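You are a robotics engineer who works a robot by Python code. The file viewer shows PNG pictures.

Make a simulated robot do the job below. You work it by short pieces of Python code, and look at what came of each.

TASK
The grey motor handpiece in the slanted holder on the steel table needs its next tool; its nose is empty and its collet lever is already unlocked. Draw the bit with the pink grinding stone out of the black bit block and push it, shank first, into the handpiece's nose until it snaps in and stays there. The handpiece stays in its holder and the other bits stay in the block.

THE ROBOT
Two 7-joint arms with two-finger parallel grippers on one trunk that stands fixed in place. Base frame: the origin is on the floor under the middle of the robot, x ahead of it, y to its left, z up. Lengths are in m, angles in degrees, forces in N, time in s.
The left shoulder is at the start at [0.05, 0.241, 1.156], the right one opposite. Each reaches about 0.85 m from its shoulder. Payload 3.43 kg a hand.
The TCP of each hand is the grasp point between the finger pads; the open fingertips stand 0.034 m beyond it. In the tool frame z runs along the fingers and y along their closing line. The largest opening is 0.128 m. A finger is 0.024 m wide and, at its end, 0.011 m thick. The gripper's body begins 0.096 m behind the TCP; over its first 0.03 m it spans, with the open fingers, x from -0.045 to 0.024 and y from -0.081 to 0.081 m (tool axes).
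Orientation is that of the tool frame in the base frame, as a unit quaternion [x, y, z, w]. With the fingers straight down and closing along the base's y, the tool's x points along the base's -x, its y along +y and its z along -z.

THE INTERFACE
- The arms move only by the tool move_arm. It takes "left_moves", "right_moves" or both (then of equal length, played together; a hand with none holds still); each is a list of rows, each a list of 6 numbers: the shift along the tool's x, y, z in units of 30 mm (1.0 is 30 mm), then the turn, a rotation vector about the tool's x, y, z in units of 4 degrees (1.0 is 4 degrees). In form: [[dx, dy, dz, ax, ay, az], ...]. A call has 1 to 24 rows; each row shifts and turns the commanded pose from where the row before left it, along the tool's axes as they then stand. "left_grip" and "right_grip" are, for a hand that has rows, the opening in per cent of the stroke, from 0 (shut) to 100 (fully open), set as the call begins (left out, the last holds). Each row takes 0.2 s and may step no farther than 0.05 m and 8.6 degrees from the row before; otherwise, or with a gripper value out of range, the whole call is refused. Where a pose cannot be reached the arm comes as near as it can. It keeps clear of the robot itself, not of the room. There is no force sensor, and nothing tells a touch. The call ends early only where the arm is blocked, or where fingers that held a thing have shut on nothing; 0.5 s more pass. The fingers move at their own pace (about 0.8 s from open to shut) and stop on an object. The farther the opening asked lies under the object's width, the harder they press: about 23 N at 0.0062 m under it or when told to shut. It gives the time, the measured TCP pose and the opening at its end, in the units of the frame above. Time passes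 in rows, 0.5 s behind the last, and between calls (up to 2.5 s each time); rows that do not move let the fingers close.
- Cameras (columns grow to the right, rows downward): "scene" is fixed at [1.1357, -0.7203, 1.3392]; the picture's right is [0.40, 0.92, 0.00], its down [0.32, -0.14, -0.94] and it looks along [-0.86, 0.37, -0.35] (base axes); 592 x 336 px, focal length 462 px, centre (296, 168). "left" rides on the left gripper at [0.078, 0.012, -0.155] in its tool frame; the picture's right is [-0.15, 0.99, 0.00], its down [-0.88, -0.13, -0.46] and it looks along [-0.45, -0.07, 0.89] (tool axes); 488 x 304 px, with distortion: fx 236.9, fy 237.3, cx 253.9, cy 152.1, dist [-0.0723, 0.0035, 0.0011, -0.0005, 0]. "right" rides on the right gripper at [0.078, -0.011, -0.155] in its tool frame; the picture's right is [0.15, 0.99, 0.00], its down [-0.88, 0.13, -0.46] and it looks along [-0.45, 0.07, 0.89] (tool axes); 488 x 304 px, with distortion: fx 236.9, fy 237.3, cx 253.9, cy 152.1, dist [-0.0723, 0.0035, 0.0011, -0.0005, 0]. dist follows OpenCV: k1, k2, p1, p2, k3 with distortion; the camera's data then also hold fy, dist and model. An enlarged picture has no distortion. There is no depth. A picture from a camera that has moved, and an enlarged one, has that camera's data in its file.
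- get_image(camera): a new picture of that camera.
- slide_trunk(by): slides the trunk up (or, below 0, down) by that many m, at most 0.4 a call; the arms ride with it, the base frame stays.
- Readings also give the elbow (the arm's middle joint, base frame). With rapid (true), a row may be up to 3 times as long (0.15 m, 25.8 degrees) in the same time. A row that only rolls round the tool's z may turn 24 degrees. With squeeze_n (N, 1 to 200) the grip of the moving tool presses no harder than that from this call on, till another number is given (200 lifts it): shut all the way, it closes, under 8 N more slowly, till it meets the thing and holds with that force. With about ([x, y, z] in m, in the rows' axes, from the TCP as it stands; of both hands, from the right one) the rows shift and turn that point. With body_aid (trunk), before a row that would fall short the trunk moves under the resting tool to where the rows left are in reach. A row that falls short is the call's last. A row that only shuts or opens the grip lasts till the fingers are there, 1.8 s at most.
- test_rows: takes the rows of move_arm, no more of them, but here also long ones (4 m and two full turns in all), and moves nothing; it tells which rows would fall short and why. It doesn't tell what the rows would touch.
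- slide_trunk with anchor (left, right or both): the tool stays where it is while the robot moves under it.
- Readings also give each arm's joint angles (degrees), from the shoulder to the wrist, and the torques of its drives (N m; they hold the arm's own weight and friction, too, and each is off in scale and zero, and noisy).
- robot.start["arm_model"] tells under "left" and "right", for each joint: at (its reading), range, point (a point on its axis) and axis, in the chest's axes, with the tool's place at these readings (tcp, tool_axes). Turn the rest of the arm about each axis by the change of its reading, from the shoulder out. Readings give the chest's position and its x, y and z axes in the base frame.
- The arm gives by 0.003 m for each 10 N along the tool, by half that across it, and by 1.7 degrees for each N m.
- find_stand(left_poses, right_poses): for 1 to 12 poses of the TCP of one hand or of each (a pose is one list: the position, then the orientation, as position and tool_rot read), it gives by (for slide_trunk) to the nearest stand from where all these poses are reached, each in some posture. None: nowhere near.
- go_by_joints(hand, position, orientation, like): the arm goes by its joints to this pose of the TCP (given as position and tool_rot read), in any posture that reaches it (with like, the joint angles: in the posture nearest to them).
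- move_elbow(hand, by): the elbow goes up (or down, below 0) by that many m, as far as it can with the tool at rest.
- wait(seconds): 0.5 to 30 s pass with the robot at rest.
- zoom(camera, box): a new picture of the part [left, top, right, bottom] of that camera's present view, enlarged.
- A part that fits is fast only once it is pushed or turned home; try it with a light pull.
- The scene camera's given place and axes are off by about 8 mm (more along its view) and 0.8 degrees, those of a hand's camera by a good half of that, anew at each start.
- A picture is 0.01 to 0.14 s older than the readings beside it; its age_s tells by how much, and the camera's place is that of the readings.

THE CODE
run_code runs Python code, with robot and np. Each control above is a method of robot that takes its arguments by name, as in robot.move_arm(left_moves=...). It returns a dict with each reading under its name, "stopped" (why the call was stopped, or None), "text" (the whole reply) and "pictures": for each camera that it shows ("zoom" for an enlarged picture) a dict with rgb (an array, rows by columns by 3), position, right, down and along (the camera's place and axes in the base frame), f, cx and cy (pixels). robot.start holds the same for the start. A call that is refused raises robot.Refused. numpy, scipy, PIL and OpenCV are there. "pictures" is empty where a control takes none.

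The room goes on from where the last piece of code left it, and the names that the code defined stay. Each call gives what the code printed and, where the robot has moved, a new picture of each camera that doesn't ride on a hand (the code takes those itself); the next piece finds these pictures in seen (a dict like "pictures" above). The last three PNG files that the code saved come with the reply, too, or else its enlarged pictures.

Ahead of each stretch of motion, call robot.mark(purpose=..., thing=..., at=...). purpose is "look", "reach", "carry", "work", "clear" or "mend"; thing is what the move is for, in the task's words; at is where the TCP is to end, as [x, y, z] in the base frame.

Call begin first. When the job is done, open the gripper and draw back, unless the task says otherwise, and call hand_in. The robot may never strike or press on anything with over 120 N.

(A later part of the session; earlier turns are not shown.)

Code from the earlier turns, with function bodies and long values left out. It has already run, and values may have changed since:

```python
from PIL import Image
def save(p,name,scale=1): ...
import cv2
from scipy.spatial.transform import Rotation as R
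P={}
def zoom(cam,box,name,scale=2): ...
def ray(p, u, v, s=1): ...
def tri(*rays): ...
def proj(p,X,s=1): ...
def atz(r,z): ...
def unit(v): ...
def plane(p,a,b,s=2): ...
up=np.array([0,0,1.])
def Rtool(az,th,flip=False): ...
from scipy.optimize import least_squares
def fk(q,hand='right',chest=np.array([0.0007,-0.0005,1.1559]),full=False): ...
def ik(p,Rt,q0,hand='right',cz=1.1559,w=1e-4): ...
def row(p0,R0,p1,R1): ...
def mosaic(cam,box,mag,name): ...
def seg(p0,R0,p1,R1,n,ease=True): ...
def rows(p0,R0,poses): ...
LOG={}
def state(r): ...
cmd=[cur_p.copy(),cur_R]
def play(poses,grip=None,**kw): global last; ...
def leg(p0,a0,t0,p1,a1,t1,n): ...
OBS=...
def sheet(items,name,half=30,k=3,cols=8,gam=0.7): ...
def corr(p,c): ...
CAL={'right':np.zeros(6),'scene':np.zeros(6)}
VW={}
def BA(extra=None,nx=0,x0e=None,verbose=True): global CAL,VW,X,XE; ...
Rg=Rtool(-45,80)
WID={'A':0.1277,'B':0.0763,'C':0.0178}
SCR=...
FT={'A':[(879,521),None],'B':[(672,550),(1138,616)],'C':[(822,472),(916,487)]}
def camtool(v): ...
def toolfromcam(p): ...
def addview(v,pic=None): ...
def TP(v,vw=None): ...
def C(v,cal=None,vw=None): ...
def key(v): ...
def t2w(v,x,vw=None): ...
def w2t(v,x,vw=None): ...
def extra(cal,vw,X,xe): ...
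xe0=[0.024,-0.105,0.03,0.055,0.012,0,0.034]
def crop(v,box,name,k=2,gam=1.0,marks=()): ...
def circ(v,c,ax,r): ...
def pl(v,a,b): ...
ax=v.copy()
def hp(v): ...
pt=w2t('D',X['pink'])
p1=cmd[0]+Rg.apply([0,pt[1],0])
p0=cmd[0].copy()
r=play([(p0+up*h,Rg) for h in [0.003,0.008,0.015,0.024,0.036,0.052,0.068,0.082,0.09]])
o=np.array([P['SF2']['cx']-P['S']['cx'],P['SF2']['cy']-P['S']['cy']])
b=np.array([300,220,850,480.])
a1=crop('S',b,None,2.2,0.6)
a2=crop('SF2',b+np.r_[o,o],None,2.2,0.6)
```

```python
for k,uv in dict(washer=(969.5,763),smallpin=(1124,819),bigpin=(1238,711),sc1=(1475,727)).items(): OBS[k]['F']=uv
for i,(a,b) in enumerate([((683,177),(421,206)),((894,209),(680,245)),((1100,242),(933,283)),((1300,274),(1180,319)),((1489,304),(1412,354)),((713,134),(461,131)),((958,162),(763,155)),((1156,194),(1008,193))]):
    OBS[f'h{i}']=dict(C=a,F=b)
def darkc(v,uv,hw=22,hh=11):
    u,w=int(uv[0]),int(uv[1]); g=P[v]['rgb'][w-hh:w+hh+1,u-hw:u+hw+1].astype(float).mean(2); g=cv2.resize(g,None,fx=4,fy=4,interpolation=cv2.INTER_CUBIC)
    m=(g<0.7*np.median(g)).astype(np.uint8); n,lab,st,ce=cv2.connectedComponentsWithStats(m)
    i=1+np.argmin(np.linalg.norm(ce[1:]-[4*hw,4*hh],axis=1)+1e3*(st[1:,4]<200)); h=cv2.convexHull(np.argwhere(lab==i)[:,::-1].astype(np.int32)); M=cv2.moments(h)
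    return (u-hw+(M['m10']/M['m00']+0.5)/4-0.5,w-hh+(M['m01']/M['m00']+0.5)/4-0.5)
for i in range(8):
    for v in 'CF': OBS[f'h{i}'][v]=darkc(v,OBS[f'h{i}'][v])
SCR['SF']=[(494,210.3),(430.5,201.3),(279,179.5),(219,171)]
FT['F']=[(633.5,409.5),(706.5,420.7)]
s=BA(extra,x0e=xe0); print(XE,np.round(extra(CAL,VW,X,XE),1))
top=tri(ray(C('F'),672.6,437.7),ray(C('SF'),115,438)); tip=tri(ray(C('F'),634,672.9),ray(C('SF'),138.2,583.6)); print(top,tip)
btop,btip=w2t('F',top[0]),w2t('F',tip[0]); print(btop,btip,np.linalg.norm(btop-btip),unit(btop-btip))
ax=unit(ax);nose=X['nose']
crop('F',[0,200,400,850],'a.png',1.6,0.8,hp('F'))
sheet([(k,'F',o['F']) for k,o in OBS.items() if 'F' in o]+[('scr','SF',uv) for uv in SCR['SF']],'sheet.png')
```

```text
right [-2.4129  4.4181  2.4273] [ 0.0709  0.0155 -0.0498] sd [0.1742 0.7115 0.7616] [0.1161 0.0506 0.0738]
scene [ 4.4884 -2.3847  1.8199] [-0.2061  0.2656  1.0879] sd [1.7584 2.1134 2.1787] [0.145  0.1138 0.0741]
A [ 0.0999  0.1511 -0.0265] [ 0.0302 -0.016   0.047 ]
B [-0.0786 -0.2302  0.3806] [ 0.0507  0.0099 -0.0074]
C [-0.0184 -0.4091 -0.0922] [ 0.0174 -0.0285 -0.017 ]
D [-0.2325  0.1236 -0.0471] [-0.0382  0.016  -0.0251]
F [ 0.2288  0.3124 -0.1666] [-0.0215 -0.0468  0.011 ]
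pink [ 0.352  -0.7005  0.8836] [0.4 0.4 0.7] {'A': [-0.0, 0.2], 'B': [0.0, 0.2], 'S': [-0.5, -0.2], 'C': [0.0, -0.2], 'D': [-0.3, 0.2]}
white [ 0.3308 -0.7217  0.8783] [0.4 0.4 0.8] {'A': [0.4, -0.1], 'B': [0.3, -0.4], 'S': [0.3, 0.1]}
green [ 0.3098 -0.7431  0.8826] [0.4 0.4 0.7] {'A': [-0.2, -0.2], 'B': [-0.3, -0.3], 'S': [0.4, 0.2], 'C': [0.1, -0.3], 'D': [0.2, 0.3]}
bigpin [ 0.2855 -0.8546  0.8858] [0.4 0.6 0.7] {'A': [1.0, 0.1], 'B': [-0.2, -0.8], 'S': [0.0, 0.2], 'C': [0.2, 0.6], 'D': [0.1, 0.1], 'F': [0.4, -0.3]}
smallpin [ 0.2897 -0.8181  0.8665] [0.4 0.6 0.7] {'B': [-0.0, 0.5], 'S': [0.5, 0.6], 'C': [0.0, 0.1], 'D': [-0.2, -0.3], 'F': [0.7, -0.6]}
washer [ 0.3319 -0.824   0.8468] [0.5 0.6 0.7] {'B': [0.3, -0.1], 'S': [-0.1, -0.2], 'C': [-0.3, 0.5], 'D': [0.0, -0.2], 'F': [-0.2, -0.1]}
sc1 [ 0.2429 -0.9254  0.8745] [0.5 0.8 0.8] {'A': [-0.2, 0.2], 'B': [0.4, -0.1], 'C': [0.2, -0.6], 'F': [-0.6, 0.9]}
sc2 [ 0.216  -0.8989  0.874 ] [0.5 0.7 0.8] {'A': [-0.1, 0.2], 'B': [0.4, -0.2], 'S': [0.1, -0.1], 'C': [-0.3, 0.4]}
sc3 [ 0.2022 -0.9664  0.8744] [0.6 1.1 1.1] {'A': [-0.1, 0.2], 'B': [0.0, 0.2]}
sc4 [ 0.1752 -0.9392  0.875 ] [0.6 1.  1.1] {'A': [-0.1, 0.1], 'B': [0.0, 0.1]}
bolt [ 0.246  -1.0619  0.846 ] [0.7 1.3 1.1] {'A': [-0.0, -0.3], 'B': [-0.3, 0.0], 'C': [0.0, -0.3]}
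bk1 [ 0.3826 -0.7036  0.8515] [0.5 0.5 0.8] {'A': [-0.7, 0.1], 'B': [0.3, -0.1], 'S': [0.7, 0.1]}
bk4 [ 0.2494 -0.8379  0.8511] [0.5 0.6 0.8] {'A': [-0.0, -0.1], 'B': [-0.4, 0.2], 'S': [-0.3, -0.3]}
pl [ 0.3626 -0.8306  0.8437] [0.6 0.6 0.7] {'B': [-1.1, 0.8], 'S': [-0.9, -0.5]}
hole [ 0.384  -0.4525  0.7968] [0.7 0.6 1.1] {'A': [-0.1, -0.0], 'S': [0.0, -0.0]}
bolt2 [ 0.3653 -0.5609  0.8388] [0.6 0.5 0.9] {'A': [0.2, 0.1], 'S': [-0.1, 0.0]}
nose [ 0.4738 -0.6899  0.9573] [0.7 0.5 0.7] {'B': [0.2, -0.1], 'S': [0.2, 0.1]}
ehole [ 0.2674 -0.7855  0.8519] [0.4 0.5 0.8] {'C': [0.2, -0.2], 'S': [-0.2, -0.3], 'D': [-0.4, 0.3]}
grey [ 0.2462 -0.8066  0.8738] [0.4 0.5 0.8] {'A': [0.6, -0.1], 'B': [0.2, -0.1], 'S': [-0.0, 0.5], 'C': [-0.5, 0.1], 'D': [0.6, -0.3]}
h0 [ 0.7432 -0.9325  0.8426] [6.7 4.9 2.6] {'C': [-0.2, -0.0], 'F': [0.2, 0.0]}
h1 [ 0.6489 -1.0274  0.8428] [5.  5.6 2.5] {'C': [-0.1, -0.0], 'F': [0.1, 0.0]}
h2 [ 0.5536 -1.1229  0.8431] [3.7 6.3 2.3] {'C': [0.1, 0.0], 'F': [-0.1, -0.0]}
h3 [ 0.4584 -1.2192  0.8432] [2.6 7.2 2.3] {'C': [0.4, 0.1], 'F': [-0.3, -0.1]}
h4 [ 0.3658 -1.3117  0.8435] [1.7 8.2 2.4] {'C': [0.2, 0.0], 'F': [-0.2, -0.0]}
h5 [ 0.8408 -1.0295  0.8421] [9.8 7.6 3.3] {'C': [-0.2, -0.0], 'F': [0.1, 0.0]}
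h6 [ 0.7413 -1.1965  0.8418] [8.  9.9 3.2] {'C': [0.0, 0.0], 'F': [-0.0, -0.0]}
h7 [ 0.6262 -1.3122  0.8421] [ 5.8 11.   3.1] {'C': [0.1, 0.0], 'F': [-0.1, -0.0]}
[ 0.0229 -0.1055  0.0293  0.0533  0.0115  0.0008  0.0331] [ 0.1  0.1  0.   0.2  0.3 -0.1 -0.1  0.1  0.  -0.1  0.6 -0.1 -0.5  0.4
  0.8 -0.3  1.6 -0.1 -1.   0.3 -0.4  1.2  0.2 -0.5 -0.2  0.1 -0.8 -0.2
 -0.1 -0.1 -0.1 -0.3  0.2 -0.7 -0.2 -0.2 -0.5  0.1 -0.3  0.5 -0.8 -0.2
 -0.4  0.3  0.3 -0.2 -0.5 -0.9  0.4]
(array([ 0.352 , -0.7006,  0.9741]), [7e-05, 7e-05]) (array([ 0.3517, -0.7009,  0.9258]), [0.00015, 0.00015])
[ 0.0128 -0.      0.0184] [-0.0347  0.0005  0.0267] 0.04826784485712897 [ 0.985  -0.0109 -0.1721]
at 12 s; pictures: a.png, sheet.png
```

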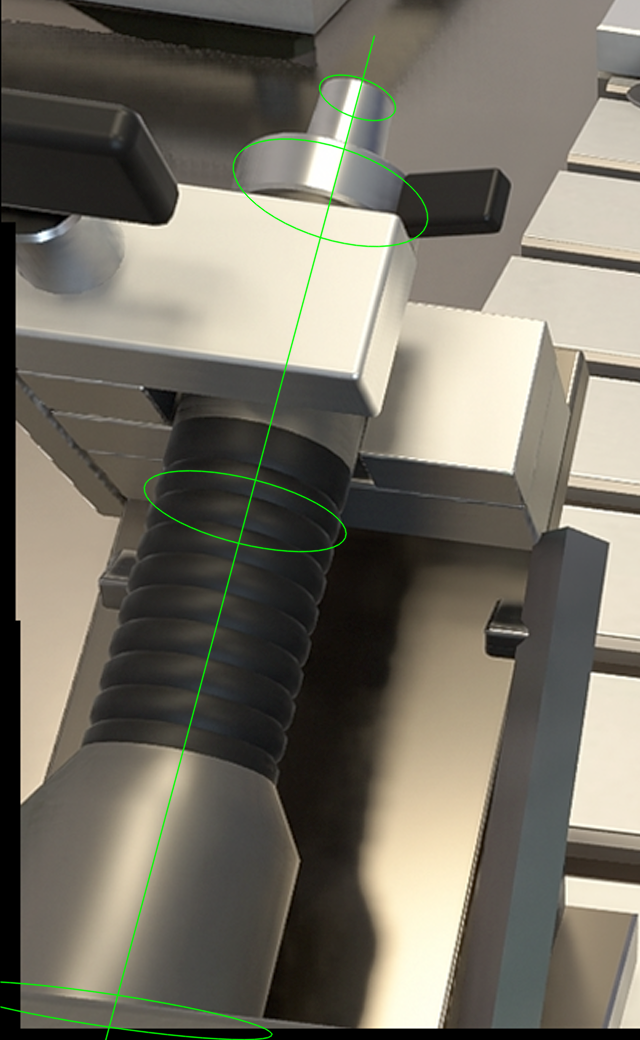

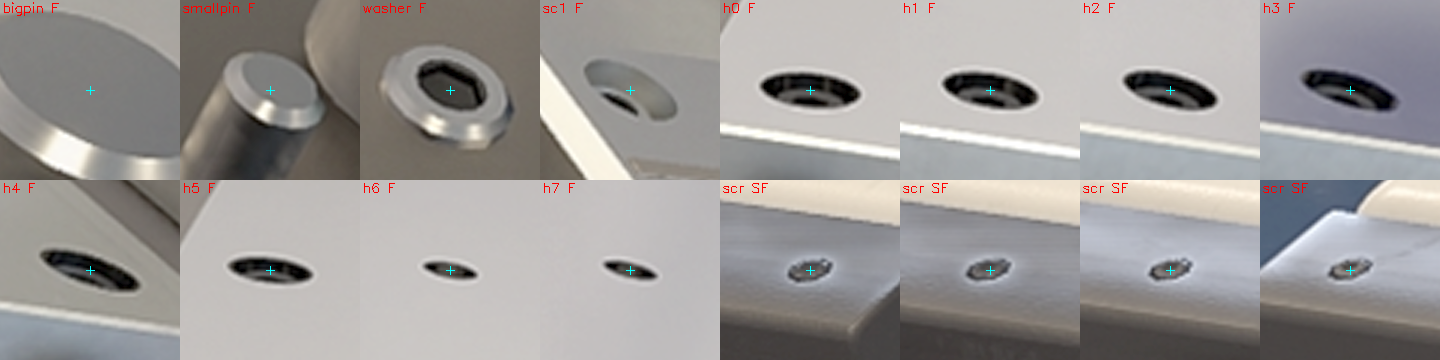

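```python
N=np.array([pl('B',(366,111),(393,526)),pl('S',(841,295),(1228,316)),pl('C',(497,170),(317,795)),pl('F',(223,261),(116,664))])
v=np.linalg.svd(N)[2][-1]; v*=np.sign(v[2]); print(v,np.degrees(np.arctan2(v[1],v[0])),np.degrees(np.arcsin(v[2])),N@v)
ax=v.copy(); e1=unit(np.cross(up,ax)); nn=np.cross(ax,e1); HF=np.array([ax,e1,nn]); e2=np.cross(e1,up)
print('knob',HF@(tri(ray(C('S'),980,123),ray(C('B'),292,222))[0]-nose),HF@(tri(ray(C('S'),1078,142),ray(C('B'),121,217))[0]-nose))
print('clamp',HF@(tri(ray(C('S'),879,212),ray(C('B'),425,222))[0]-nose),'lever',HF@(tri(ray(C('S'),813,245),ray(C('B'),469,168))[0]-nose))
for uv in [(208,595),(176,800),(154,955)]:
    print(tri((t2w('F',btop),TP('F')[1].apply(unit(btip-btop))),ray(C('F'),590+uv[0]/3.5,400+uv[1]/3.5))[1])
bax=unit(btop-btip)
def align(Rr,a,b):
    c=np.cross(Rr.apply(a),b); return R.from_rotvec(unit(c)*np.arcsin(np.linalg.norm(c)))*Rr
Ri=align(Rtool(-44.9,22.7),bax,ax); print(Ri.as_matrix())
pin=nose+ax*0.010-Ri.apply(btip)
hand=np.array([[x,y,z] for x in (-0.012,0.012) for y in (-0.022,0,0.022) for z in np.linspace(-0.096,0.034,10)]+[[x,y,z] for x in (-0.045,0.024) for y in np.linspace(-0.081,0.081,9) for z in (-0.096,-0.15)]+[btip])
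def boxd(q,lo,hi): return np.linalg.norm(np.maximum(0,np.maximum(np.array(lo)-q,q-np.array(hi))),axis=1).min()
def clear(p,Rr):
    q=(p+Rr.apply(hand)-nose)@HF.T
    return round(boxd(q,[-0.2,-0.045,-0.06],[-0.015,0.04,0.025]),4),round(boxd(q,[-0.042,0,0],[-0.025,0.04,0.06]),4),round(boxd(q,[-0.02,-0.006,-0.006],[0,0.006,0.006]),4)
p0,R0=cmd; n=15; ss=np.arange(1,n+1)/n; ss=0.5*ss+0.5*(3*ss**2-2*ss**3)
c1=p0+e2*0.06+up*0.035; c2=pin+ax*0.035-e1*0.035
rv=(R0.inv()*Ri).as_rotvec()
path=[((1-k)**3*p0+3*k*(1-k)**2*c1+3*k*k*(1-k)*c2+k**3*pin,R0*R.from_rotvec(rv*(1-(1-k)**1.4))) for k in ss]
q=np.array(last['right_joint angles'])
for p,Rr in path:
    q,e=ik(p,Rr,q); print(p,clear(p,Rr),q.round(0))
print('inserted',clear(pin-ax*0.034,Ri))
print(np.abs(np.array(rows(p0,R0,path))).max(0))
print(robot.test_rows(right_moves=rows(p0,R0,path+[(pin-ax*0.034,Ri)]))['text'])
```

```text
[ 0.5971 -0.5928  0.5404] -44.7918502247827 32.713649645861025 [ 0.0019 -0.0003 -0.0017 -0.0002]
knob [-0.0379  0.0032  0.0484] [-0.0382  0.034   0.0482]
clamp [-0.0292 -0.0155  0.0205] lever [-0.0145 -0.0232  0.0096]
[0.0001, 0.0001]
[5e-05, 5e-05]
[5e-05, 5e-05]
[[ 0.6465 -0.7114  0.2757]
 [-0.6572 -0.7028 -0.2724]
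 [ 0.3875 -0.005  -0.9218]]
[ 0.3426 -0.6926  0.9673] (np.float64(0.0275), np.float64(0.0725), np.float64(0.0778)) [149.  48. 128. 119. -21. -72.   3.]
[ 0.3504 -0.6987  0.9724] (np.float64(0.0263), np.float64(0.0713), np.float64(0.0728)) [149.  43. 127. 118. -21. -64.   7.]
[ 0.3608 -0.7056  0.9782] (np.float64(0.0239), np.float64(0.0689), np.float64(0.0666)) [151.  40. 127. 116. -22. -54.  10.]
[ 0.3737 -0.7127  0.9842] (np.float64(0.0199), np.float64(0.0648), np.float64(0.0601)) [152.  37. 127. 113. -24. -43.  14.]
[ 0.3887 -0.7196  0.9901] (np.float64(0.0141), np.float64(0.059), np.float64(0.0536)) [154.  36. 128. 108. -26. -31.  16.]
[ 0.4051 -0.7257  0.9955] (np.float64(0.0132), np.float64(0.0522), np.float64(0.0459)) [156.  36. 131. 102. -29. -18.  18.]
[ 0.4223 -0.7305  1.0002] (np.float64(0.0209), np.float64(0.0493), np.float64(0.0395)) [157.  38. 135.  94. -35.  -4.  22.]
[ 0.4391 -0.7336  1.0039] (np.float64(0.0188), np.float64(0.0515), np.float64(0.0361)) [158.  42. 141.  87. -35.   9.  19.]
[ 0.4546 -0.7348  1.0064] (np.float64(0.0242), np.float64(0.057), np.float64(0.0363)) [154.  43. 146.  79. -26.  19.  11.]
[ 0.4681 -0.7339  1.0076] (np.float64(0.0304), np.float64(0.0538), np.float64(0.0333)) [148.  41. 147.  71. -13.  27.   2.]
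[ 0.4788 -0.7312  1.0077] (np.float64(0.0337), np.float64(0.0508), np.float64(0.0274)) [142.  39. 147.  65.  -2.  34.  -3.]
[ 0.4867 -0.727   1.0067] (np.float64(0.0341), np.float64(0.0474), np.float64(0.0223)) [138.  38. 147.  60.   2.  39.  -4.]
[ 0.4917 -0.7217  1.0049] (np.float64(0.0322), np.float64(0.0434), np.float64(0.0177)) [135.  37. 147.  56.   4.  43.  -5.]
[ 0.4943 -0.7161  1.0028] (np.float64(0.0288), np.float64(0.039), np.float64(0.0138)) [133.  37. 147.  55.   5.  45.  -5.]
[ 0.4952 -0.711   1.0008] (np.float64(0.025), np.float64(0.035), np.float64(0.01)) [133.  36. 147.  55.   6.  46.  -4.]
inserted (np.float64(0.0), np.float64(0.001), np.float64(0.0))
[0.4383 0.34   0.3703 0.0023 1.3542 0.0109]
every row is in reach
at 12 s; pictures: scene
```

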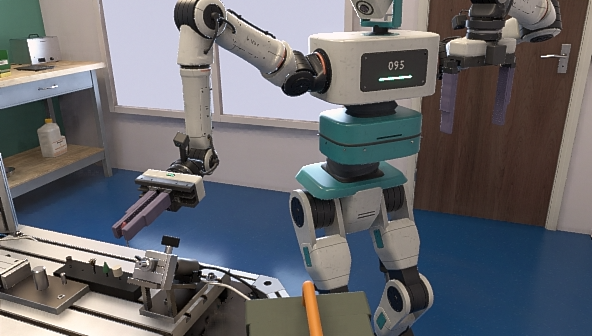

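```python
c1=p0+e2*0.06+up*0.042
path=[((1-k)**3*p0+3*k*(1-k)**2*c1+3*k*k*(1-k)*c2+k**3*pin,R0*R.from_rotvec(rv*(1-(1-k)**1.4))) for k in ss]
robot.mark(purpose='carry',thing="pink bit to the handpiece's nose",at=[float(x) for x in pin])
r=play(path); LOG['G']=state(r); WID['G']=r['right_gripper_width']
mosaic('right',[130,60,420,215],5,'G'); save(P['G'],'G.png'); addview('G')
mosaic('scene',[70,150,200,290],6,'SG'); save(P['SG'],'SG.png')
print(HF@(t2w('G',btip)-nose))
```

```text
stopped None t 15.1 pos [ 0.4976 -0.7081  1.0026] err mm [2.3534 2.8733 1.8407] rot err [0.0063 0.0564 0.0596] w 0.0108
[131.9, 34.7, 145.1, 55.2, 9.7, 45.9, -5.9] [14.61, -11.53, -0.02, -4.88, -0.03, -0.52, 0.03] [0.2468, -0.4275, 1.3126] [-0.0004, 0.0007, 1.1574]
G 12 (823, 1516, 3)
G cam-read [-0.7103  0.3596 -1.3014] [-0.066   0.0553  0.0902]
SG 6 (841, 780, 3)
[0.01   0.0035 0.0014]
at 15 s; pictures: scene, G.png, SG.png
```

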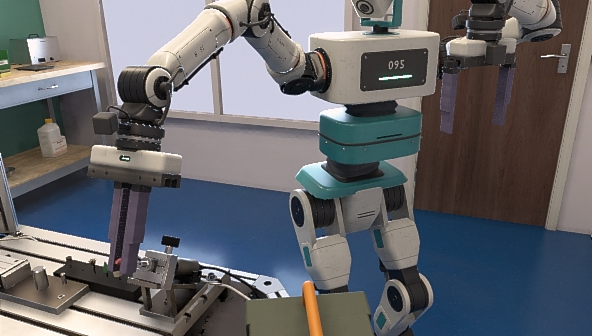

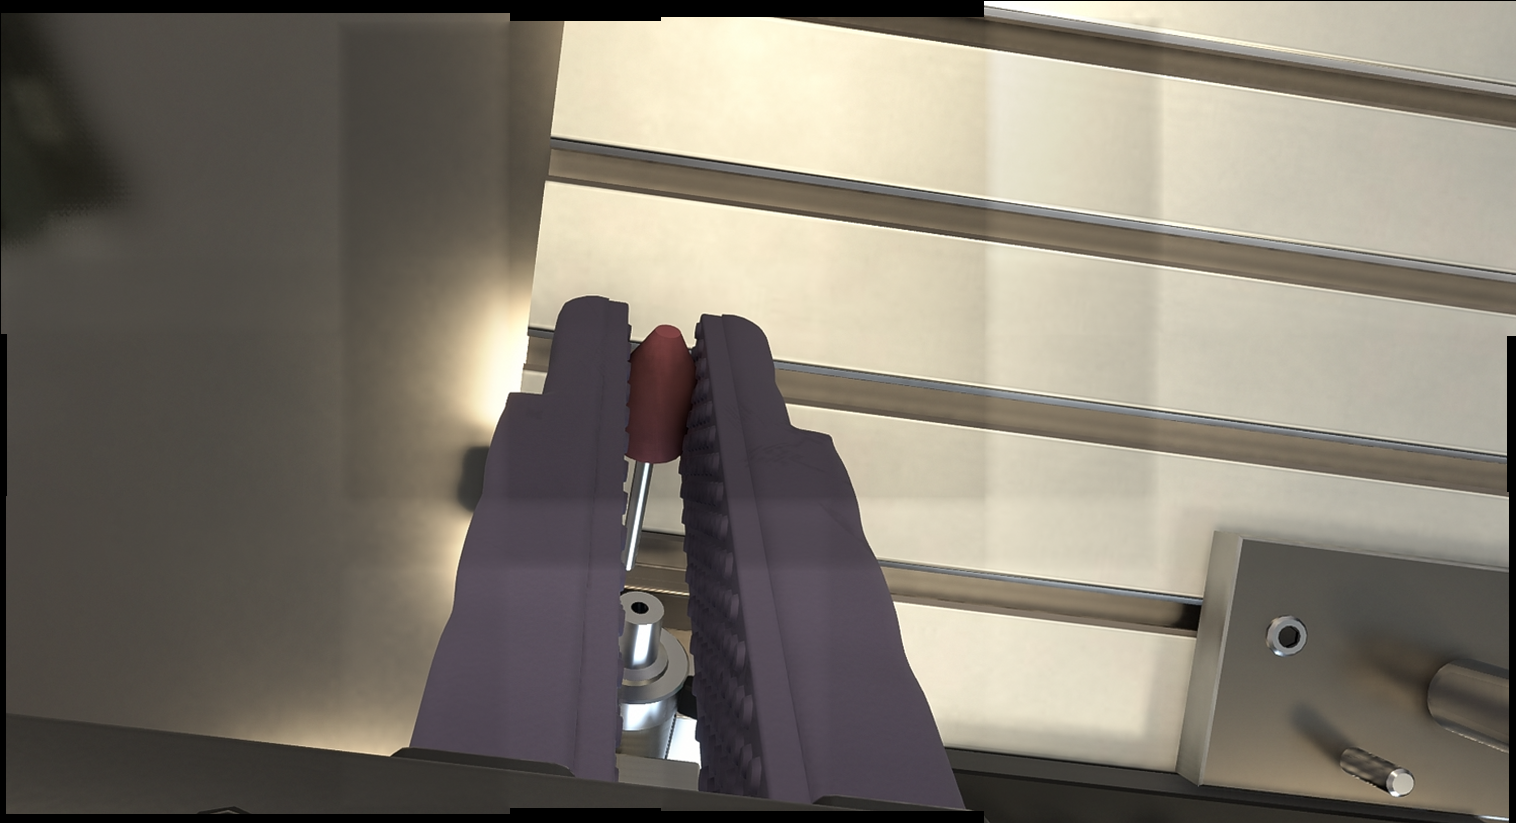

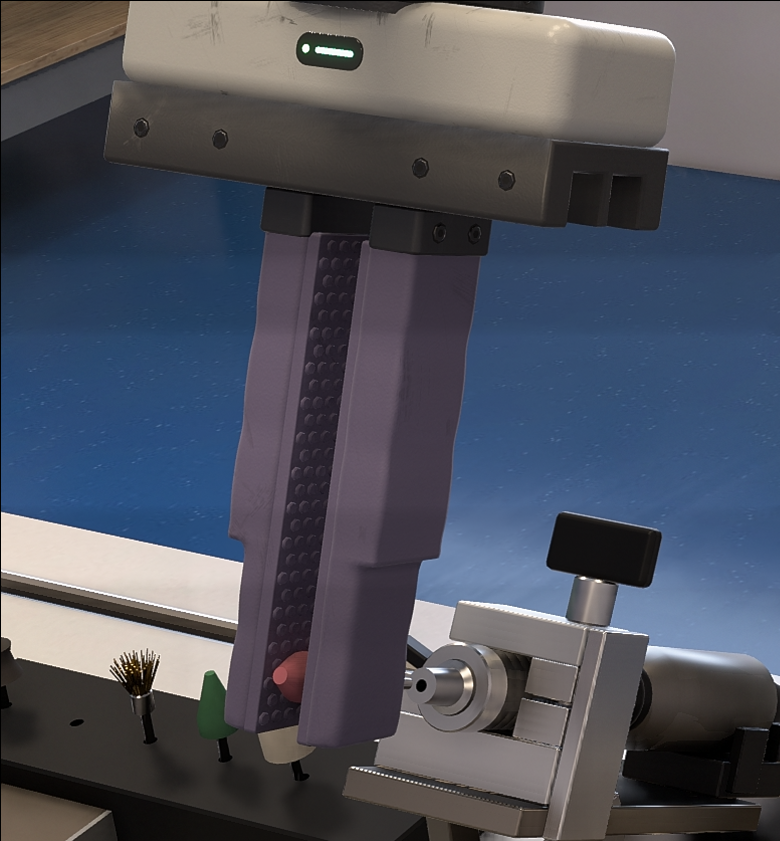

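```python
def F2(v,uv): return (uv[0]-P['F']['cx'])*P[v]['f']/P['F']['f']+P[v]['cx'],(uv[1]-P['F']['cy'])*P[v]['f']/P['F']['f']+P[v]['cy']
print(F2('G',(672.6,437.7)),F2('G',(634,672.9)))
OBS['nose']['G']=darkc('G',(639,607),14,11); OBS['nose']['SG']=darkc('SG',(421,685),10,11); print(OBS['nose'])
OBS['washer']['G']=(1288,635); OBS['smallpin']['G']=(1399.5,782.5)
SCR['SG']=[(506.5,180),(420.5,168),(220,139),(141.5,127)]
s=BA(extra,x0e=xe0,verbose=False); nose=X['nose']
for n in ['nose','washer','smallpin']: print(n,X[n],{v:(proj(C(v),X[n])-uv).round(1).tolist() for v,uv in OBS[n].items()})
print(np.round(extra(CAL,VW,X,XE),1))
top=tri(ray(C('F'),672.6,437.7),ray(C('SF'),115,438)); tip=tri(ray(C('F'),634,672.9),ray(C('SF'),138.2,583.6))
btop,btip=w2t('F',top[0]),w2t('F',tip[0]); bax=unit(btop-btip); print(btop,btip,bax)
print('tip',HF@(t2w('G',btip)-nose),'top',HF@(t2w('G',btop)-nose))
def bm(v): return [circ(v,t2w(v,btip),ax,0.0015),circ(v,t2w(v,btop),ax,0.002),proj(C(v),nose)]
crop('G',[580,520,720,720],'a.png',5,0.8,bm('G')); crop('SG',[260,630,470,730],'b.png',7,0.8,bm('SG')); crop('SG',[380,655,460,715],'c.png',12,0.8)
```

```text
(667.2911162765139, 330.8419797573164) (628.6911162765139, 566.0419797573163)
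{'B': (366, 111), 'S': (841, 295), 'G': (639.3125473843821, 607.4229371998989), 'SG': (420.84738514174, 685.2135141739981)}
right [-2.4116  4.4229  2.4443] [ 0.0595  0.0172 -0.0344] sd [0.1672 0.6297 0.6722] [0.1057 0.0462 0.0619]
scene [ 5.0565 -3.1433  2.3346] [-0.2441  0.2243  1.0526] sd [1.2075 1.3632 1.4949] [0.1049 0.0759 0.0649]
A [ 0.0708  0.1683 -0.032 ] [0.0312 0.0013 0.0655]
B [-0.0742 -0.2441  0.3196] [0.0549 0.0254 0.0314]
C [ 0.0067 -0.408  -0.1054] [ 0.0241 -0.0359  0.0019]
D [-0.1957  0.1408 -0.0689] [-0.0349  0.0136 -0.0134]
F [ 0.2455  0.329  -0.1689] [-0.0144 -0.0556  0.0274]
G [-0.0452 -0.0335  0.0808] [-0.0152  0.0253 -0.1102]
nose [ 0.4735 -0.6895  0.9574] {'B': [0.1, 0.2], 'S': [0.5, -0.4], 'G': [0.3, -0.7], 'SG': [0.2, -0.2]}
washer [ 0.3319 -0.824   0.8467] {'B': [0.3, -0.3], 'S': [-0.4, 0.2], 'C': [-0.4, 0.5], 'D': [-0.1, -0.2], 'F': [-0.2, -0.1], 'G': [-0.0, 0.7]}
smallpin [ 0.2897 -0.818   0.8664] {'B': [-0.0, 0.5], 'S': [0.5, 0.6], 'C': [0.1, 0.1], 'D': [-0.2, -0.3], 'F': [0.7, -0.5], 'G': [-0.0, 0.0]}
[ 0.   0.2  0.   0.3  0.4 -0.  -0.   0.1 -0.1 -0.   0.5 -0.1 -0.4  0.3
  1.  -0.5  1.6  0.1 -0.9  0.4 -0.3  1.1  0.3 -0.7 -0.4  0.2 -0.9 -0.2
  0.  -0.2  0.  -0.4 -0.   0.6  0.1 -0.3 -0.  -0.5 -0.3  0.4  0.1 -0.7
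 -0.3 -0.2 -0.6  0.  -0.3  0.5 -0.9 -0.2 -0.5  0.3  0.2 -0.2 -0.5 -1.
  0.4]
[ 0.0128 -0.      0.0182] [-0.0347  0.0005  0.0265] [ 0.9849 -0.0106 -0.1726]
tip [0.0105 0.0035 0.0013] top [0.0587 0.0035 0.0013]
at 15 s; pictures: a.png, b.png, c.png
```

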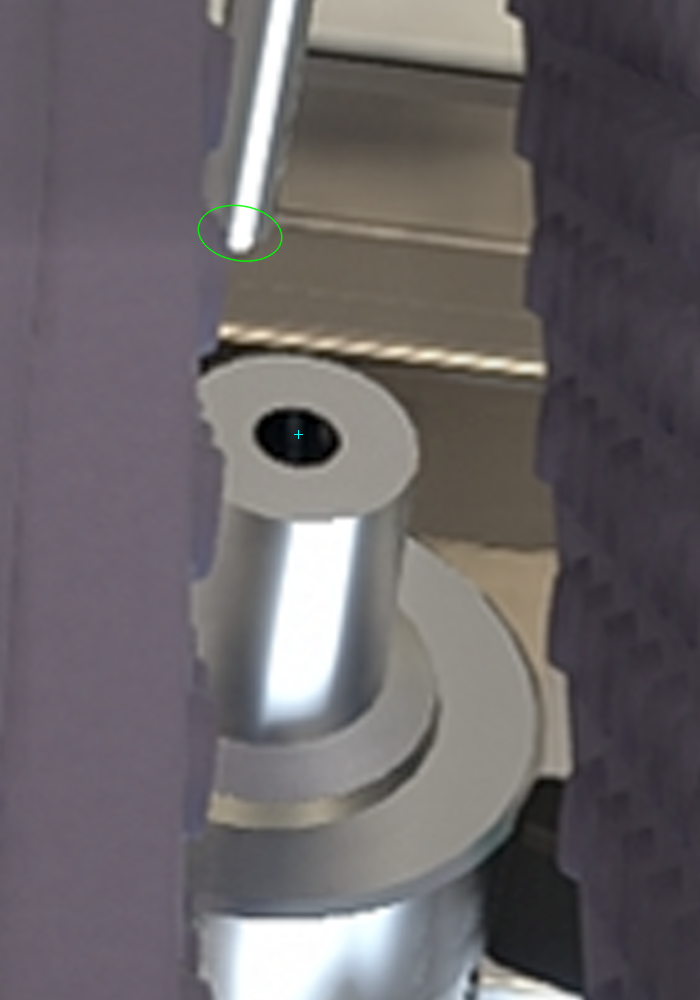

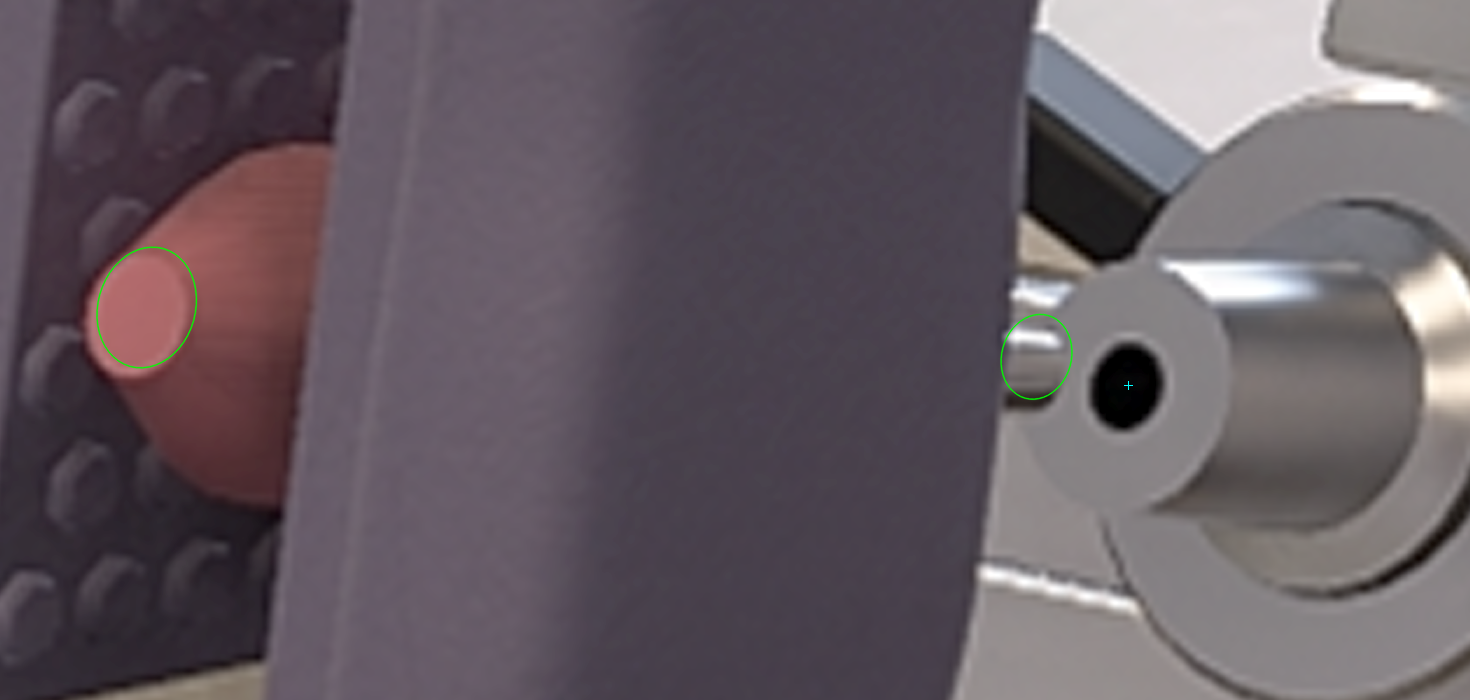

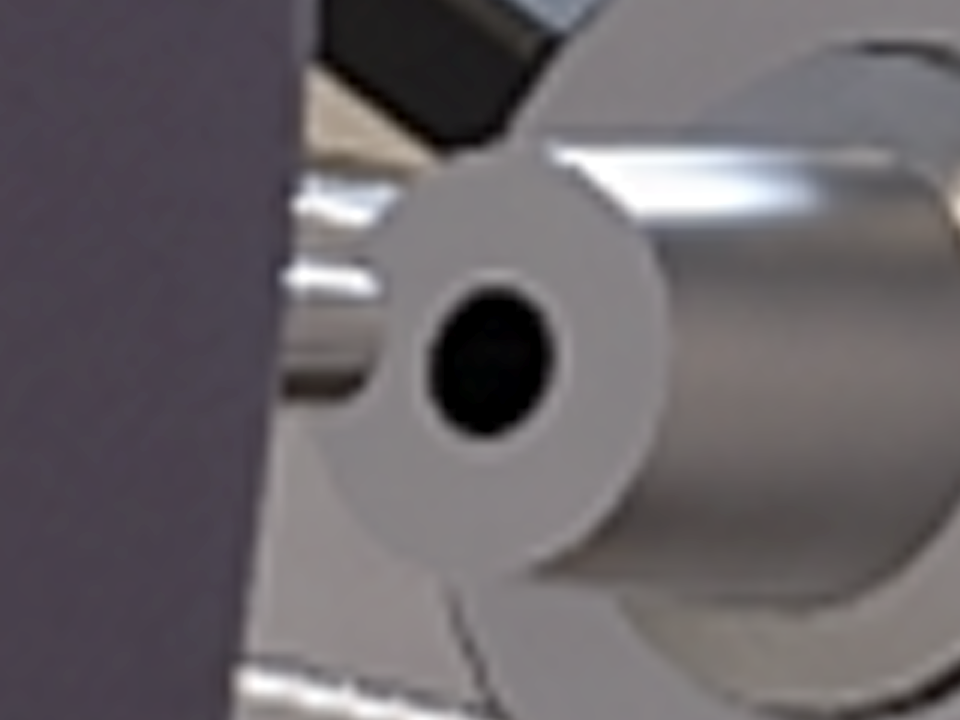

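```python
g=P['F']['rgb'].astype(float).mean(2)
E=[]
for y in range(574,676,2):
    uc=672.6+(634-672.6)*(y-437.7)/(672.9-437.7)
    row_=g[y-1:y+2].mean(0); d=np.gradient(row_); 
    def edge(a,b,sg):
        a,b=int(round(a)),int(round(b)); i=a+np.argmax(sg*d[a:b+1]); w=(sg*d[i-2:i+3]).clip(0); return (w@np.arange(i-2,i+3))/max(w.sum(),1e-6),sg*d[i]
    l=edge(uc-11,uc-6,-1); rr=edge(uc+5,uc+11,1); E.append((y,l[0]-uc,l[1],rr[0]-uc,rr[1]))
print(np.array(E).round(1))
crop('F',[610,630,670,690],'a.png',14,0.8,[circ('F',t2w('F',btip),TP('F')[1].apply(bax),0.0015)])
```

```text
[[574.  -10.   70.4   7.7  78.8]
 [576.   -9.8  73.3   7.7  70.8]
 [578.   -9.9  63.9   7.6  84.7]
 [580.   -9.9  68.9   7.6  80.2]
 [582.  -10.   71.2   7.6  74.6]
 [584.  -10.   68.2   7.6  81.5]
 [586.   -9.9  67.1   7.5  75.8]
 [588.   -9.9  65.8   7.6  70.6]
 [590.  -10.   62.2   7.5  78.2]
 [592.  -10.   70.3   7.5  77.8]
 [594.  -10.   72.3   7.4  74.3]
 [596.   -9.9  64.3   7.4  83.8]
 [598.  -10.   64.9   7.4  75.7]
 [600.   -9.9  66.3   7.3  79.9]
 [602.  -10.1  68.1   7.3  80.9]
 [604.  -10.2  76.1   7.3  73.2]
 [606.  -10.2  70.1   7.3  80.1]
 [608.  -10.2  85.8   7.2  79.1]
 [610.  -10.1  86.2   7.1  75.7]
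 [612.  -10.1  76.3   7.1  84.3]
 [614.  -10.1  81.3   7.1  83.6]
 [616.  -10.   88.1   7.1  74.4]
 [618.  -10.1  82.9   7.   84. ]
 [620.  -10.   76.5   7.1  77.7]
 [622.  -10.2  80.    7.   79.5]
 [624.  -10.2  78.1   7.   83.3]
 [626.  -10.4  74.4   6.9  71. ]
 [628.  -10.1  60.3   6.9  86.1]
 [630.  -10.5  46.8   6.9  68. ]
 [632.  -10.   44.1   6.7  53.6]
 [634.   -8.5  29.5   6.8  74.5]
 [636.   -7.8  33.7   6.8  71.3]
 [638.   -7.7  30.7   6.9  53. ]
 [640.   -7.8  25.3  10.2   9.1]
 [642.   -7.5  20.3   5.6  10.6]
 [644.   -7.3  16.    6.1   8. ]
 [646.   -7.4  12.2   5.7   6.2]
 [648.  -12.   12.9   5.5   6.9]
 [650.  -11.7  15.2   5.2   7.8]
 [652.  -11.3  29.4   5.5   7.5]
 [654.  -11.   31.1   6.   30.1]
 [656.  -10.7  32.3   6.4  84.7]
 [658.  -10.3  33.2   6.3  79.8]
 [660.  -10.   32.6   6.3  75.8]
 [662.   -9.7  34.6   6.3  84.7]
 [664.   -9.5  37.9   6.3  85. ]
 [666.   -9.   32.8   6.2  78.1]
 [668.   -7.8  30.3   6.1  86.6]
 [670.   -6.3  17.1   6.1  73.8]
 [672.  -10.    7.9   5.9  82.2]
 [674.   -9.4   8.8   5.2  70.8]]
at 15 s; pictures: a.png
```

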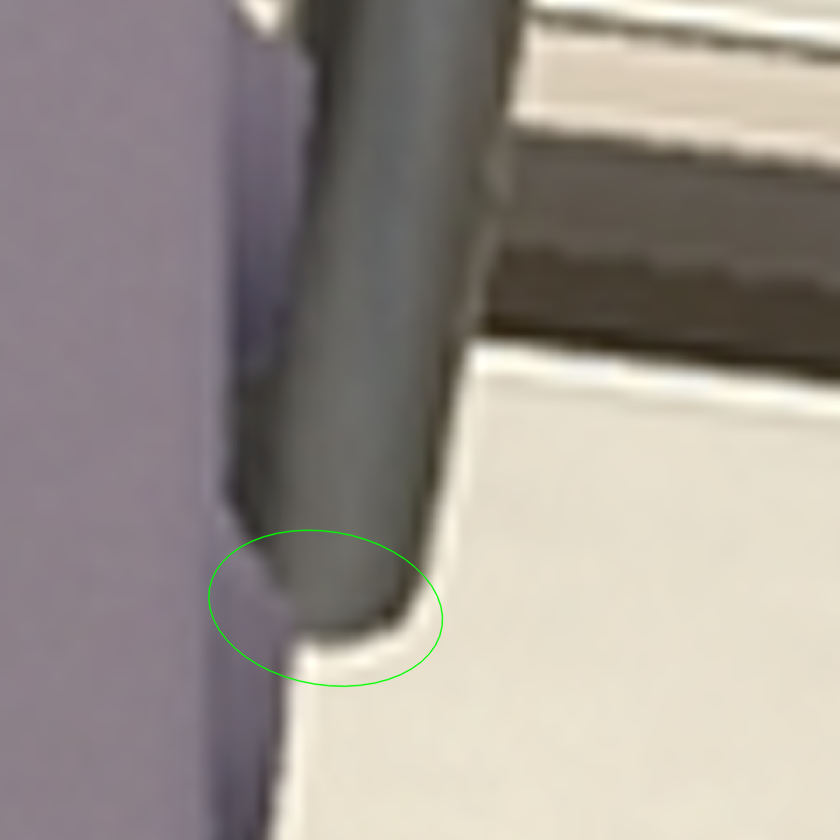

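```python
BIT={'top':{'F':(672.6,437.7),'SF':(115,438),'SG':(260+137/7,630+317/7)},'tip':{'F':(632.2,671),'SF':(138.2,583),'SG':(407.6,682.7)}}
def extra2(cal,vw,X,xe):
    o=extra(cal,vw,X,xe)
    for k,x in zip(['top','tip'],[xe[7:10],xe[10:13]]):
        for v,uv in BIT[k].items():
            d=proj(C(v,cal,vw),t2w(v,x,vw))-np.array(uv,float); o+=list(np.nan_to_num(d)/0.3)
    for v,uv in OBS['nose'].items():
        if v not in 'BS': o+=list((proj(C(v,cal,vw),X['nose'])-uv)/0.25)
    return o
xe1=list(XE[:7])+list(btop)+list(btip)
s=BA(extra2,x0e=xe1,verbose=False); nose=X['nose']; btop,btip=XE[7:10],XE[10:13]; bax=unit(btop-btip); print(btop,btip,bax,np.linalg.norm(btop-btip))
print(np.round(extra2(CAL,VW,X,XE)[-16:],1))
print('tip',1000*HF@(t2w('G',btip)-nose),'top',1000*HF@(t2w('G',btop)-nose))
def aim(v,s_,dl=0,dn=0,rot=True):
    t,Rr=TP(v); R2=align(Rr,bax,ax) if rot else Rr; t2=nose+ax*s_+e1*dl+nn*dn-R2.apply(btip)
    cmd[0],cmd[1]=t,Rr
    print('turn',(R2*Rr.inv()).as_rotvec(degrees=True),'shift',1000*HF@(t2-t)); return t2,R2
t2,R2=aim('G',0.0025)
robot.mark(purpose='carry',thing="pink bit to the handpiece's nose",at=[float(x) for x in t2])
r=play(seg(cmd[0],cmd[1],t2,R2,4))
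def shoot(v,r):
    LOG[v]=state(r); WID[v]=r['right_gripper_width']
    mosaic('right',[215,115,296,211],6,v); mosaic('right',[345,160,426,211],6,v+'2'); addview(v)
    mosaic('scene',[85,150,183,290],6,'S'+v)
    print('by readings: tip',1000*HF@(t2w(v,btip)-nose))
def show(v):
    c=proj(C(v),t2w(v,btip)); a=crop(v,[c[0]-50,c[1]-80,c[0]+70,c[1]+100],None,5,0.8,bm(v)); b=crop(v,[c[0]-50,c[1]-80,c[0]+70,c[1]+100],None,5,0.8); Image.fromarray(np.hstack([a,b])).save('a.png'); print('hand crop origin',c-[50,80])
    c=proj(C('S'+v),nose).round(); bx=[c[0]-150,c[1]-40,c[0]+50,c[1]+35]; Image.fromarray(np.vstack([crop('S'+v,bx,None,7,0.8,bm('S'+v)),crop('S'+v,bx,None,7,0.8)])).save('b.png'); print('scene crop origin',bx[:2])
shoot('H',r); show('H'); save(P['H2'],'c.png')
```

```text
right [-2.3383  4.1631  2.0814] [ 0.0351  0.002  -0.01  ] sd [0.1658 0.6152 0.6521] [0.1045 0.0463 0.0608]
scene [ 4.795  -2.6114  2.2872] [-0.1891  0.237   1.0457] sd [1.1288 1.3273 1.4446] [0.1011 0.0706 0.0654]
A [ 0.147   0.2017 -0.0461] [ 0.0469 -0.0203  0.0891]
B [-0.1318 -0.212   0.3464] [0.0654 0.0306 0.0393]
C [-0.0151 -0.3972 -0.0579] [ 0.0338 -0.0309  0.0211]
D [-0.1717  0.1457 -0.0719] [-0.0337  0.0154 -0.008 ]
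F [ 0.1774  0.3598 -0.1327] [-0.0179 -0.0773  0.0493]
G [-0.0046 -0.1215  0.0007] [-0.0507  0.0186 -0.2004]
[ 0.0131 -0.      0.0183] [-0.0341  0.0002  0.0266] [ 0.9848 -0.0045 -0.1735] 0.04792830269437837
[ 0.7 -0.8  0.   0.6  1.2 -0.5 -0.9  0.7 -0.7 -0.4 -0.7  0.2  0.2 -0.2
  0.2 -0.1]
tip [10.7632  3.6995  0.9036] top [58.6904  3.3837  0.9577]
turn [-0.0991  0.1897  0.3176] shift [-8.2401 -3.4476 -0.9468]
stopped None t 16.2 pos [ 0.4884 -0.707   0.9956] err mm [-1.8542 -1.0357 -1.1001] rot err [ 0.0863 -0.2925  0.2006] w 0.0108
[131.1, 32.4, 140.1, 58.0, 18.6, 44.7, -11.8] [15.82, -10.52, -0.7, -4.4, 0.02, -0.66, 0.0] [0.2525, -0.4183, 1.3114] [-0.0014, 0.0015, 1.1564]
H 2 (579, 489, 3)
H2 2 (334, 529, 3)
H cam-read [-0.512  -1.0393 -1.5839] [-0.1014  0.1779  0.0756]
SH 3 (841, 594, 3)
by readings: tip [ 1.1818 -2.5675 -1.4546]
hand crop origin [168.4151 234.0393]
scene crop origin [np.float64(181.0), np.float64(645.0)]
at 16 s; pictures: scene, a.png, b.png, c.png
```

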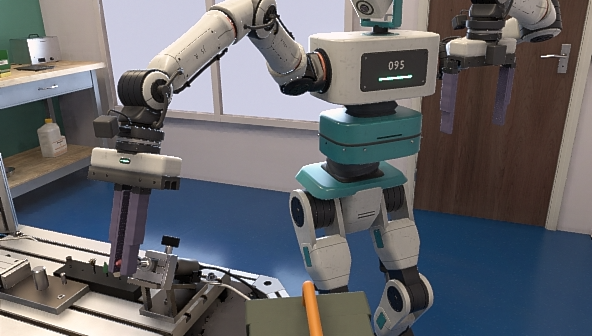

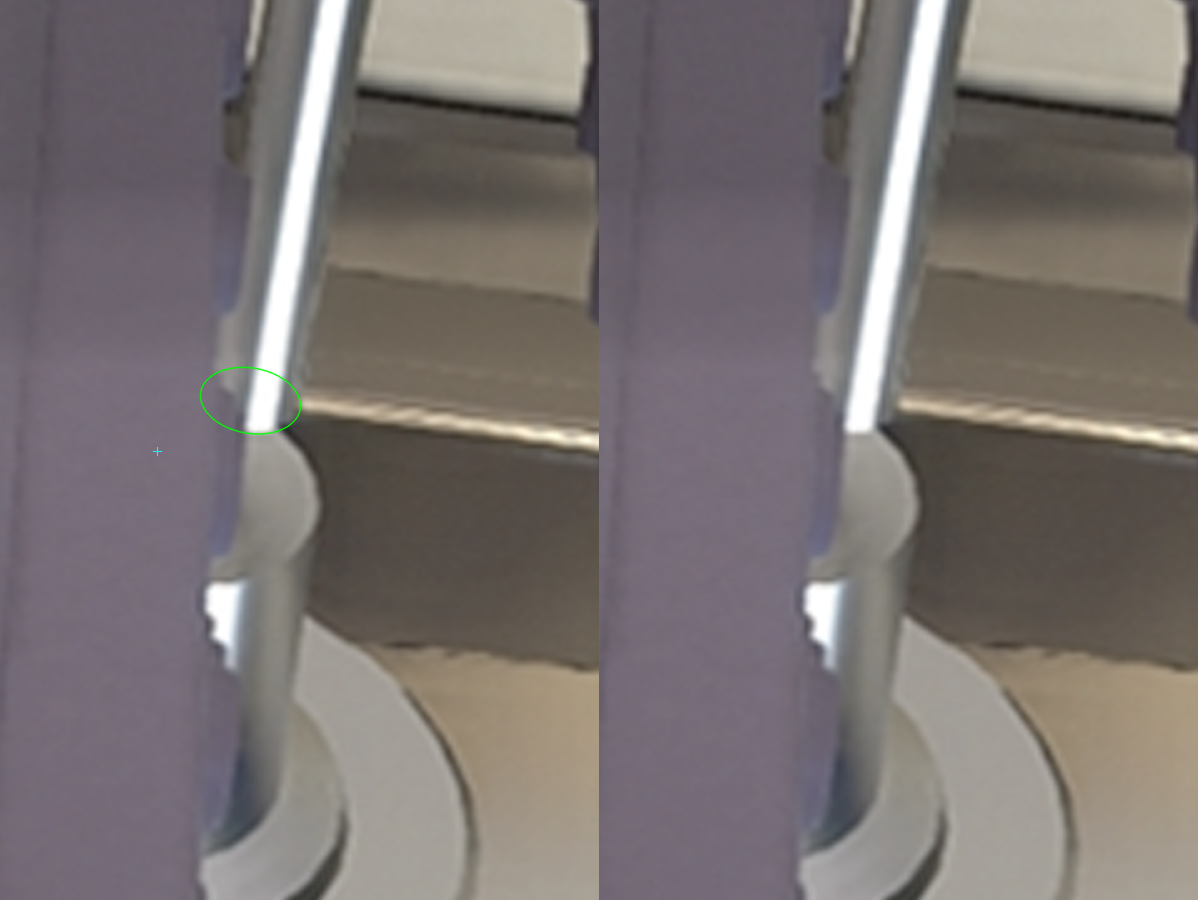

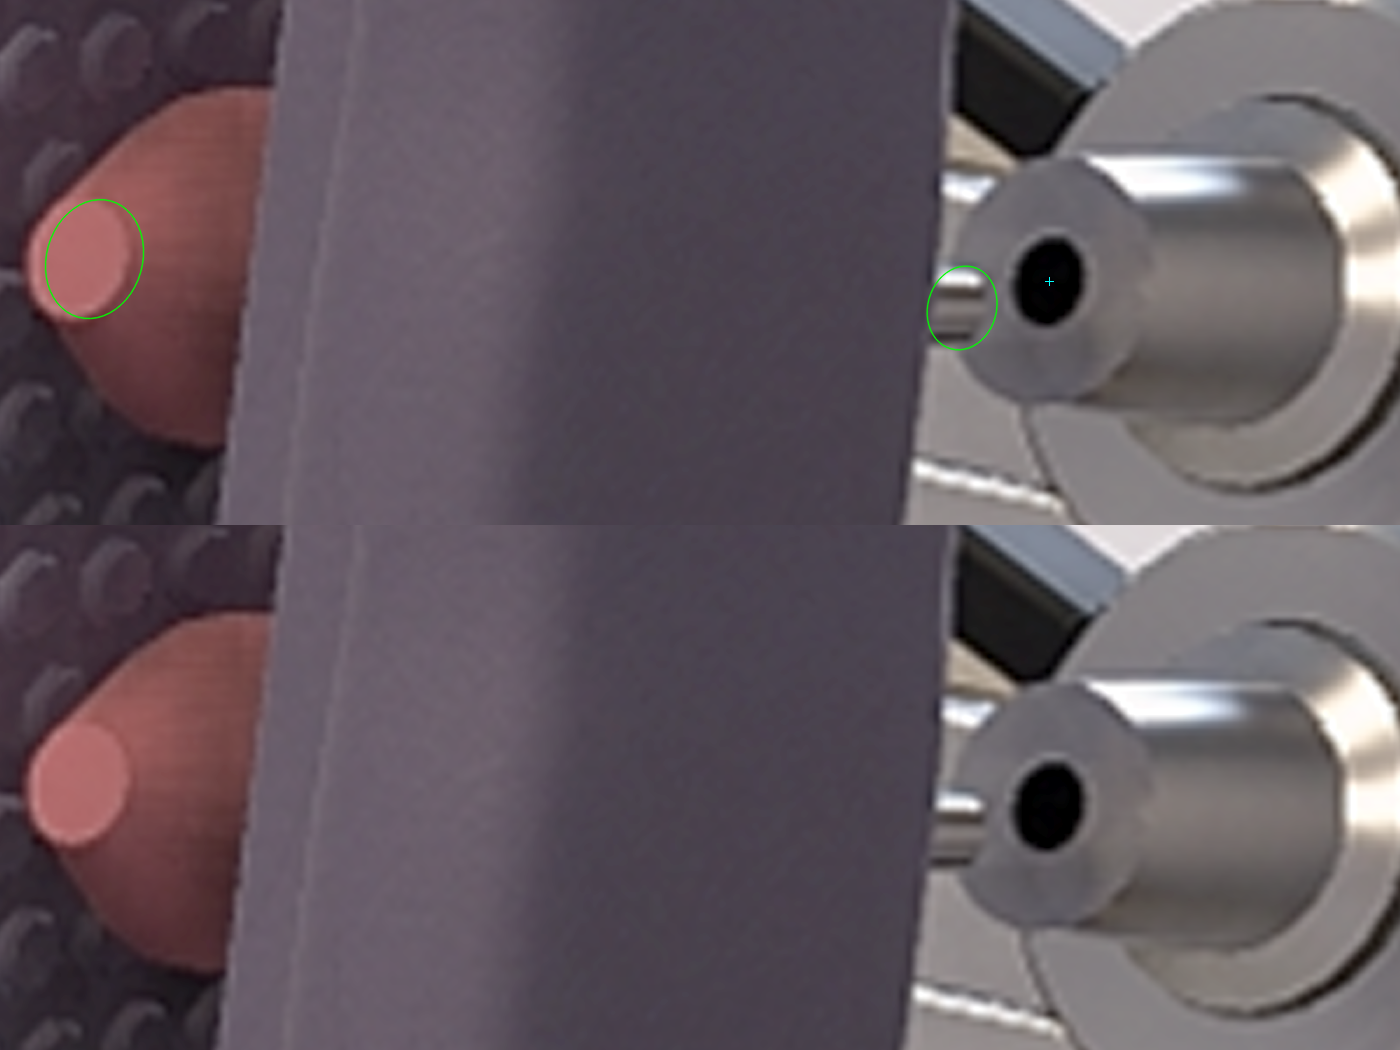

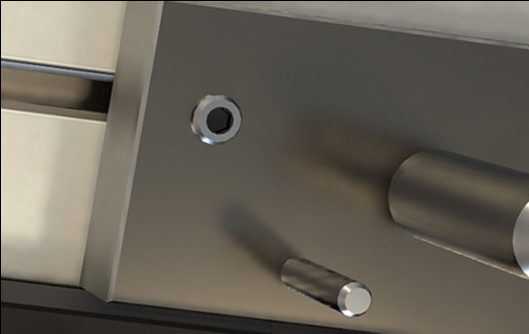

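```python
from scipy.ndimage import map_coordinates, gaussian_filter
oldH={k:P[k] for k in ['H','H2','SH']}
shoot('H',last)
print(oldH['H']['position'],P['H']['position'])
def match(v0,uv,v1,guess,h=14,srch=10,pics=None):
    a=(pics or P)[v0]['rgb'].astype(np.float32); b=P[v1]['rgb'].astype(np.float32); k=6; sc=P[v1]['f']/(pics or P)[v0]['f']
    def w(im,c,hh,kk): n=2*hh*k+1; return cv2.warpAffine(im,np.array([[kk,0,hh*k-kk*c[0]],[0,kk,hh*k-kk*c[1]]],float),(n,n),flags=cv2.INTER_CUBIC)
    m=cv2.matchTemplate(w(b,guess,h+srch,k),w(a,uv,h,k*sc),cv2.TM_CCOEFF_NORMED); _,mx,_,l=cv2.minMaxLoc(m)
    return (guess[0]+l[0]/k-srch,guess[1]+l[1]/k-srch),round(mx,3)
print(match('H2',(218,118),'H2',(218,118),26,10,oldH), match('SH',(192,682),'SH',(192,682),14,10,oldH))
def edgepts(v,s_,r_,umin,angs,srch=4,shift=np.zeros(2)):
    g=gaussian_filter(P[v]['rgb'].astype(float).mean(2),0.6); cam=C(v); o=[]; c=proj(cam,nose+ax*s_)
    for t in np.radians(angs):
        f=lambda t: proj(cam,nose+ax*s_+r_*(-e1*np.cos(t)+nn*np.sin(t)))+shift
        p=f(t); tg=unit(f(t+0.01)-f(t-0.01)); nr=np.array([tg[1],-tg[0]]); nr*=np.sign(nr@(p-shift-c))
        if p[0]<umin: continue
        k=np.arange(-srch,srch+0.01,0.1); pr=map_coordinates(g,[p[1]+k*nr[1],p[0]+k*nr[0]],order=3); d=np.abs(np.gradient(pr,0.1)); i=d.argmax()
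        if d[i]>9 and 2<i<len(k)-3: o.append(p+k[i]*nr)
    return np.array(o)
def radres(cam,pts,s_,nose_):
    o=[]
    for uv in pts:
        a,d=ray(cam,*uv); c=nose_+ax*s_; x=a+d*((c-a)@ax)/(d@ax); o.append(np.linalg.norm(x-c))
    return np.array(o)
pf=edgepts('G',0,0.0046,626,np.arange(-130,130,10)); print(1000*radres(C('G'),pf,0,nose))
pr=edgepts('G',-0.0145,0.011,626,np.arange(-50,100,6),5)
sol=least_squares(lambda x:1000*(radres(C('G'),pr,x[0],nose)-x[1]),[-0.0145,0.011],x_scale=1e-3,loss='soft_l1',f_scale=0.1); print(sol.x,sol.fun.round(2))
crop('G',[590,570,720,720],'a.png',7,0.8,list(pf)+list(pr))
```

```text
H 2 (579, 489, 3)
H2 2 (334, 529, 3)
H cam-read [-0.512  -1.0393 -1.5839] [-0.1014  0.1779  0.0756]
SH 3 (841, 594, 3)
by readings: tip [ 1.1818 -2.5675 -1.4546]
[ 0.5041 -0.7082  1.1676] [ 0.5041 -0.7082  1.1676]
((218.0, 118.0), 1.0) ((192.0, 682.0), 1.0)
[4.5746 5.3526 5.0156 5.1642 5.1082 5.2402 4.5233 4.5039 4.5105 4.4753
 4.5026 4.5068 4.5631 4.5058 4.5208 4.5157 4.51   4.4807 4.3749 4.4965
 4.5474 4.5209 4.5221 4.5244]
[-0.0137  0.0112] [ 0.17  0.06 -0.01 -0.06 -0.07 -0.12 -0.15  0.18  0.22  0.03 -0.04 -0.52
 -0.55  0.16  0.17 -0.72  0.05  0.06  0.02 -0.   -0.06  0.02]
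at 16 s; pictures: a.png
```

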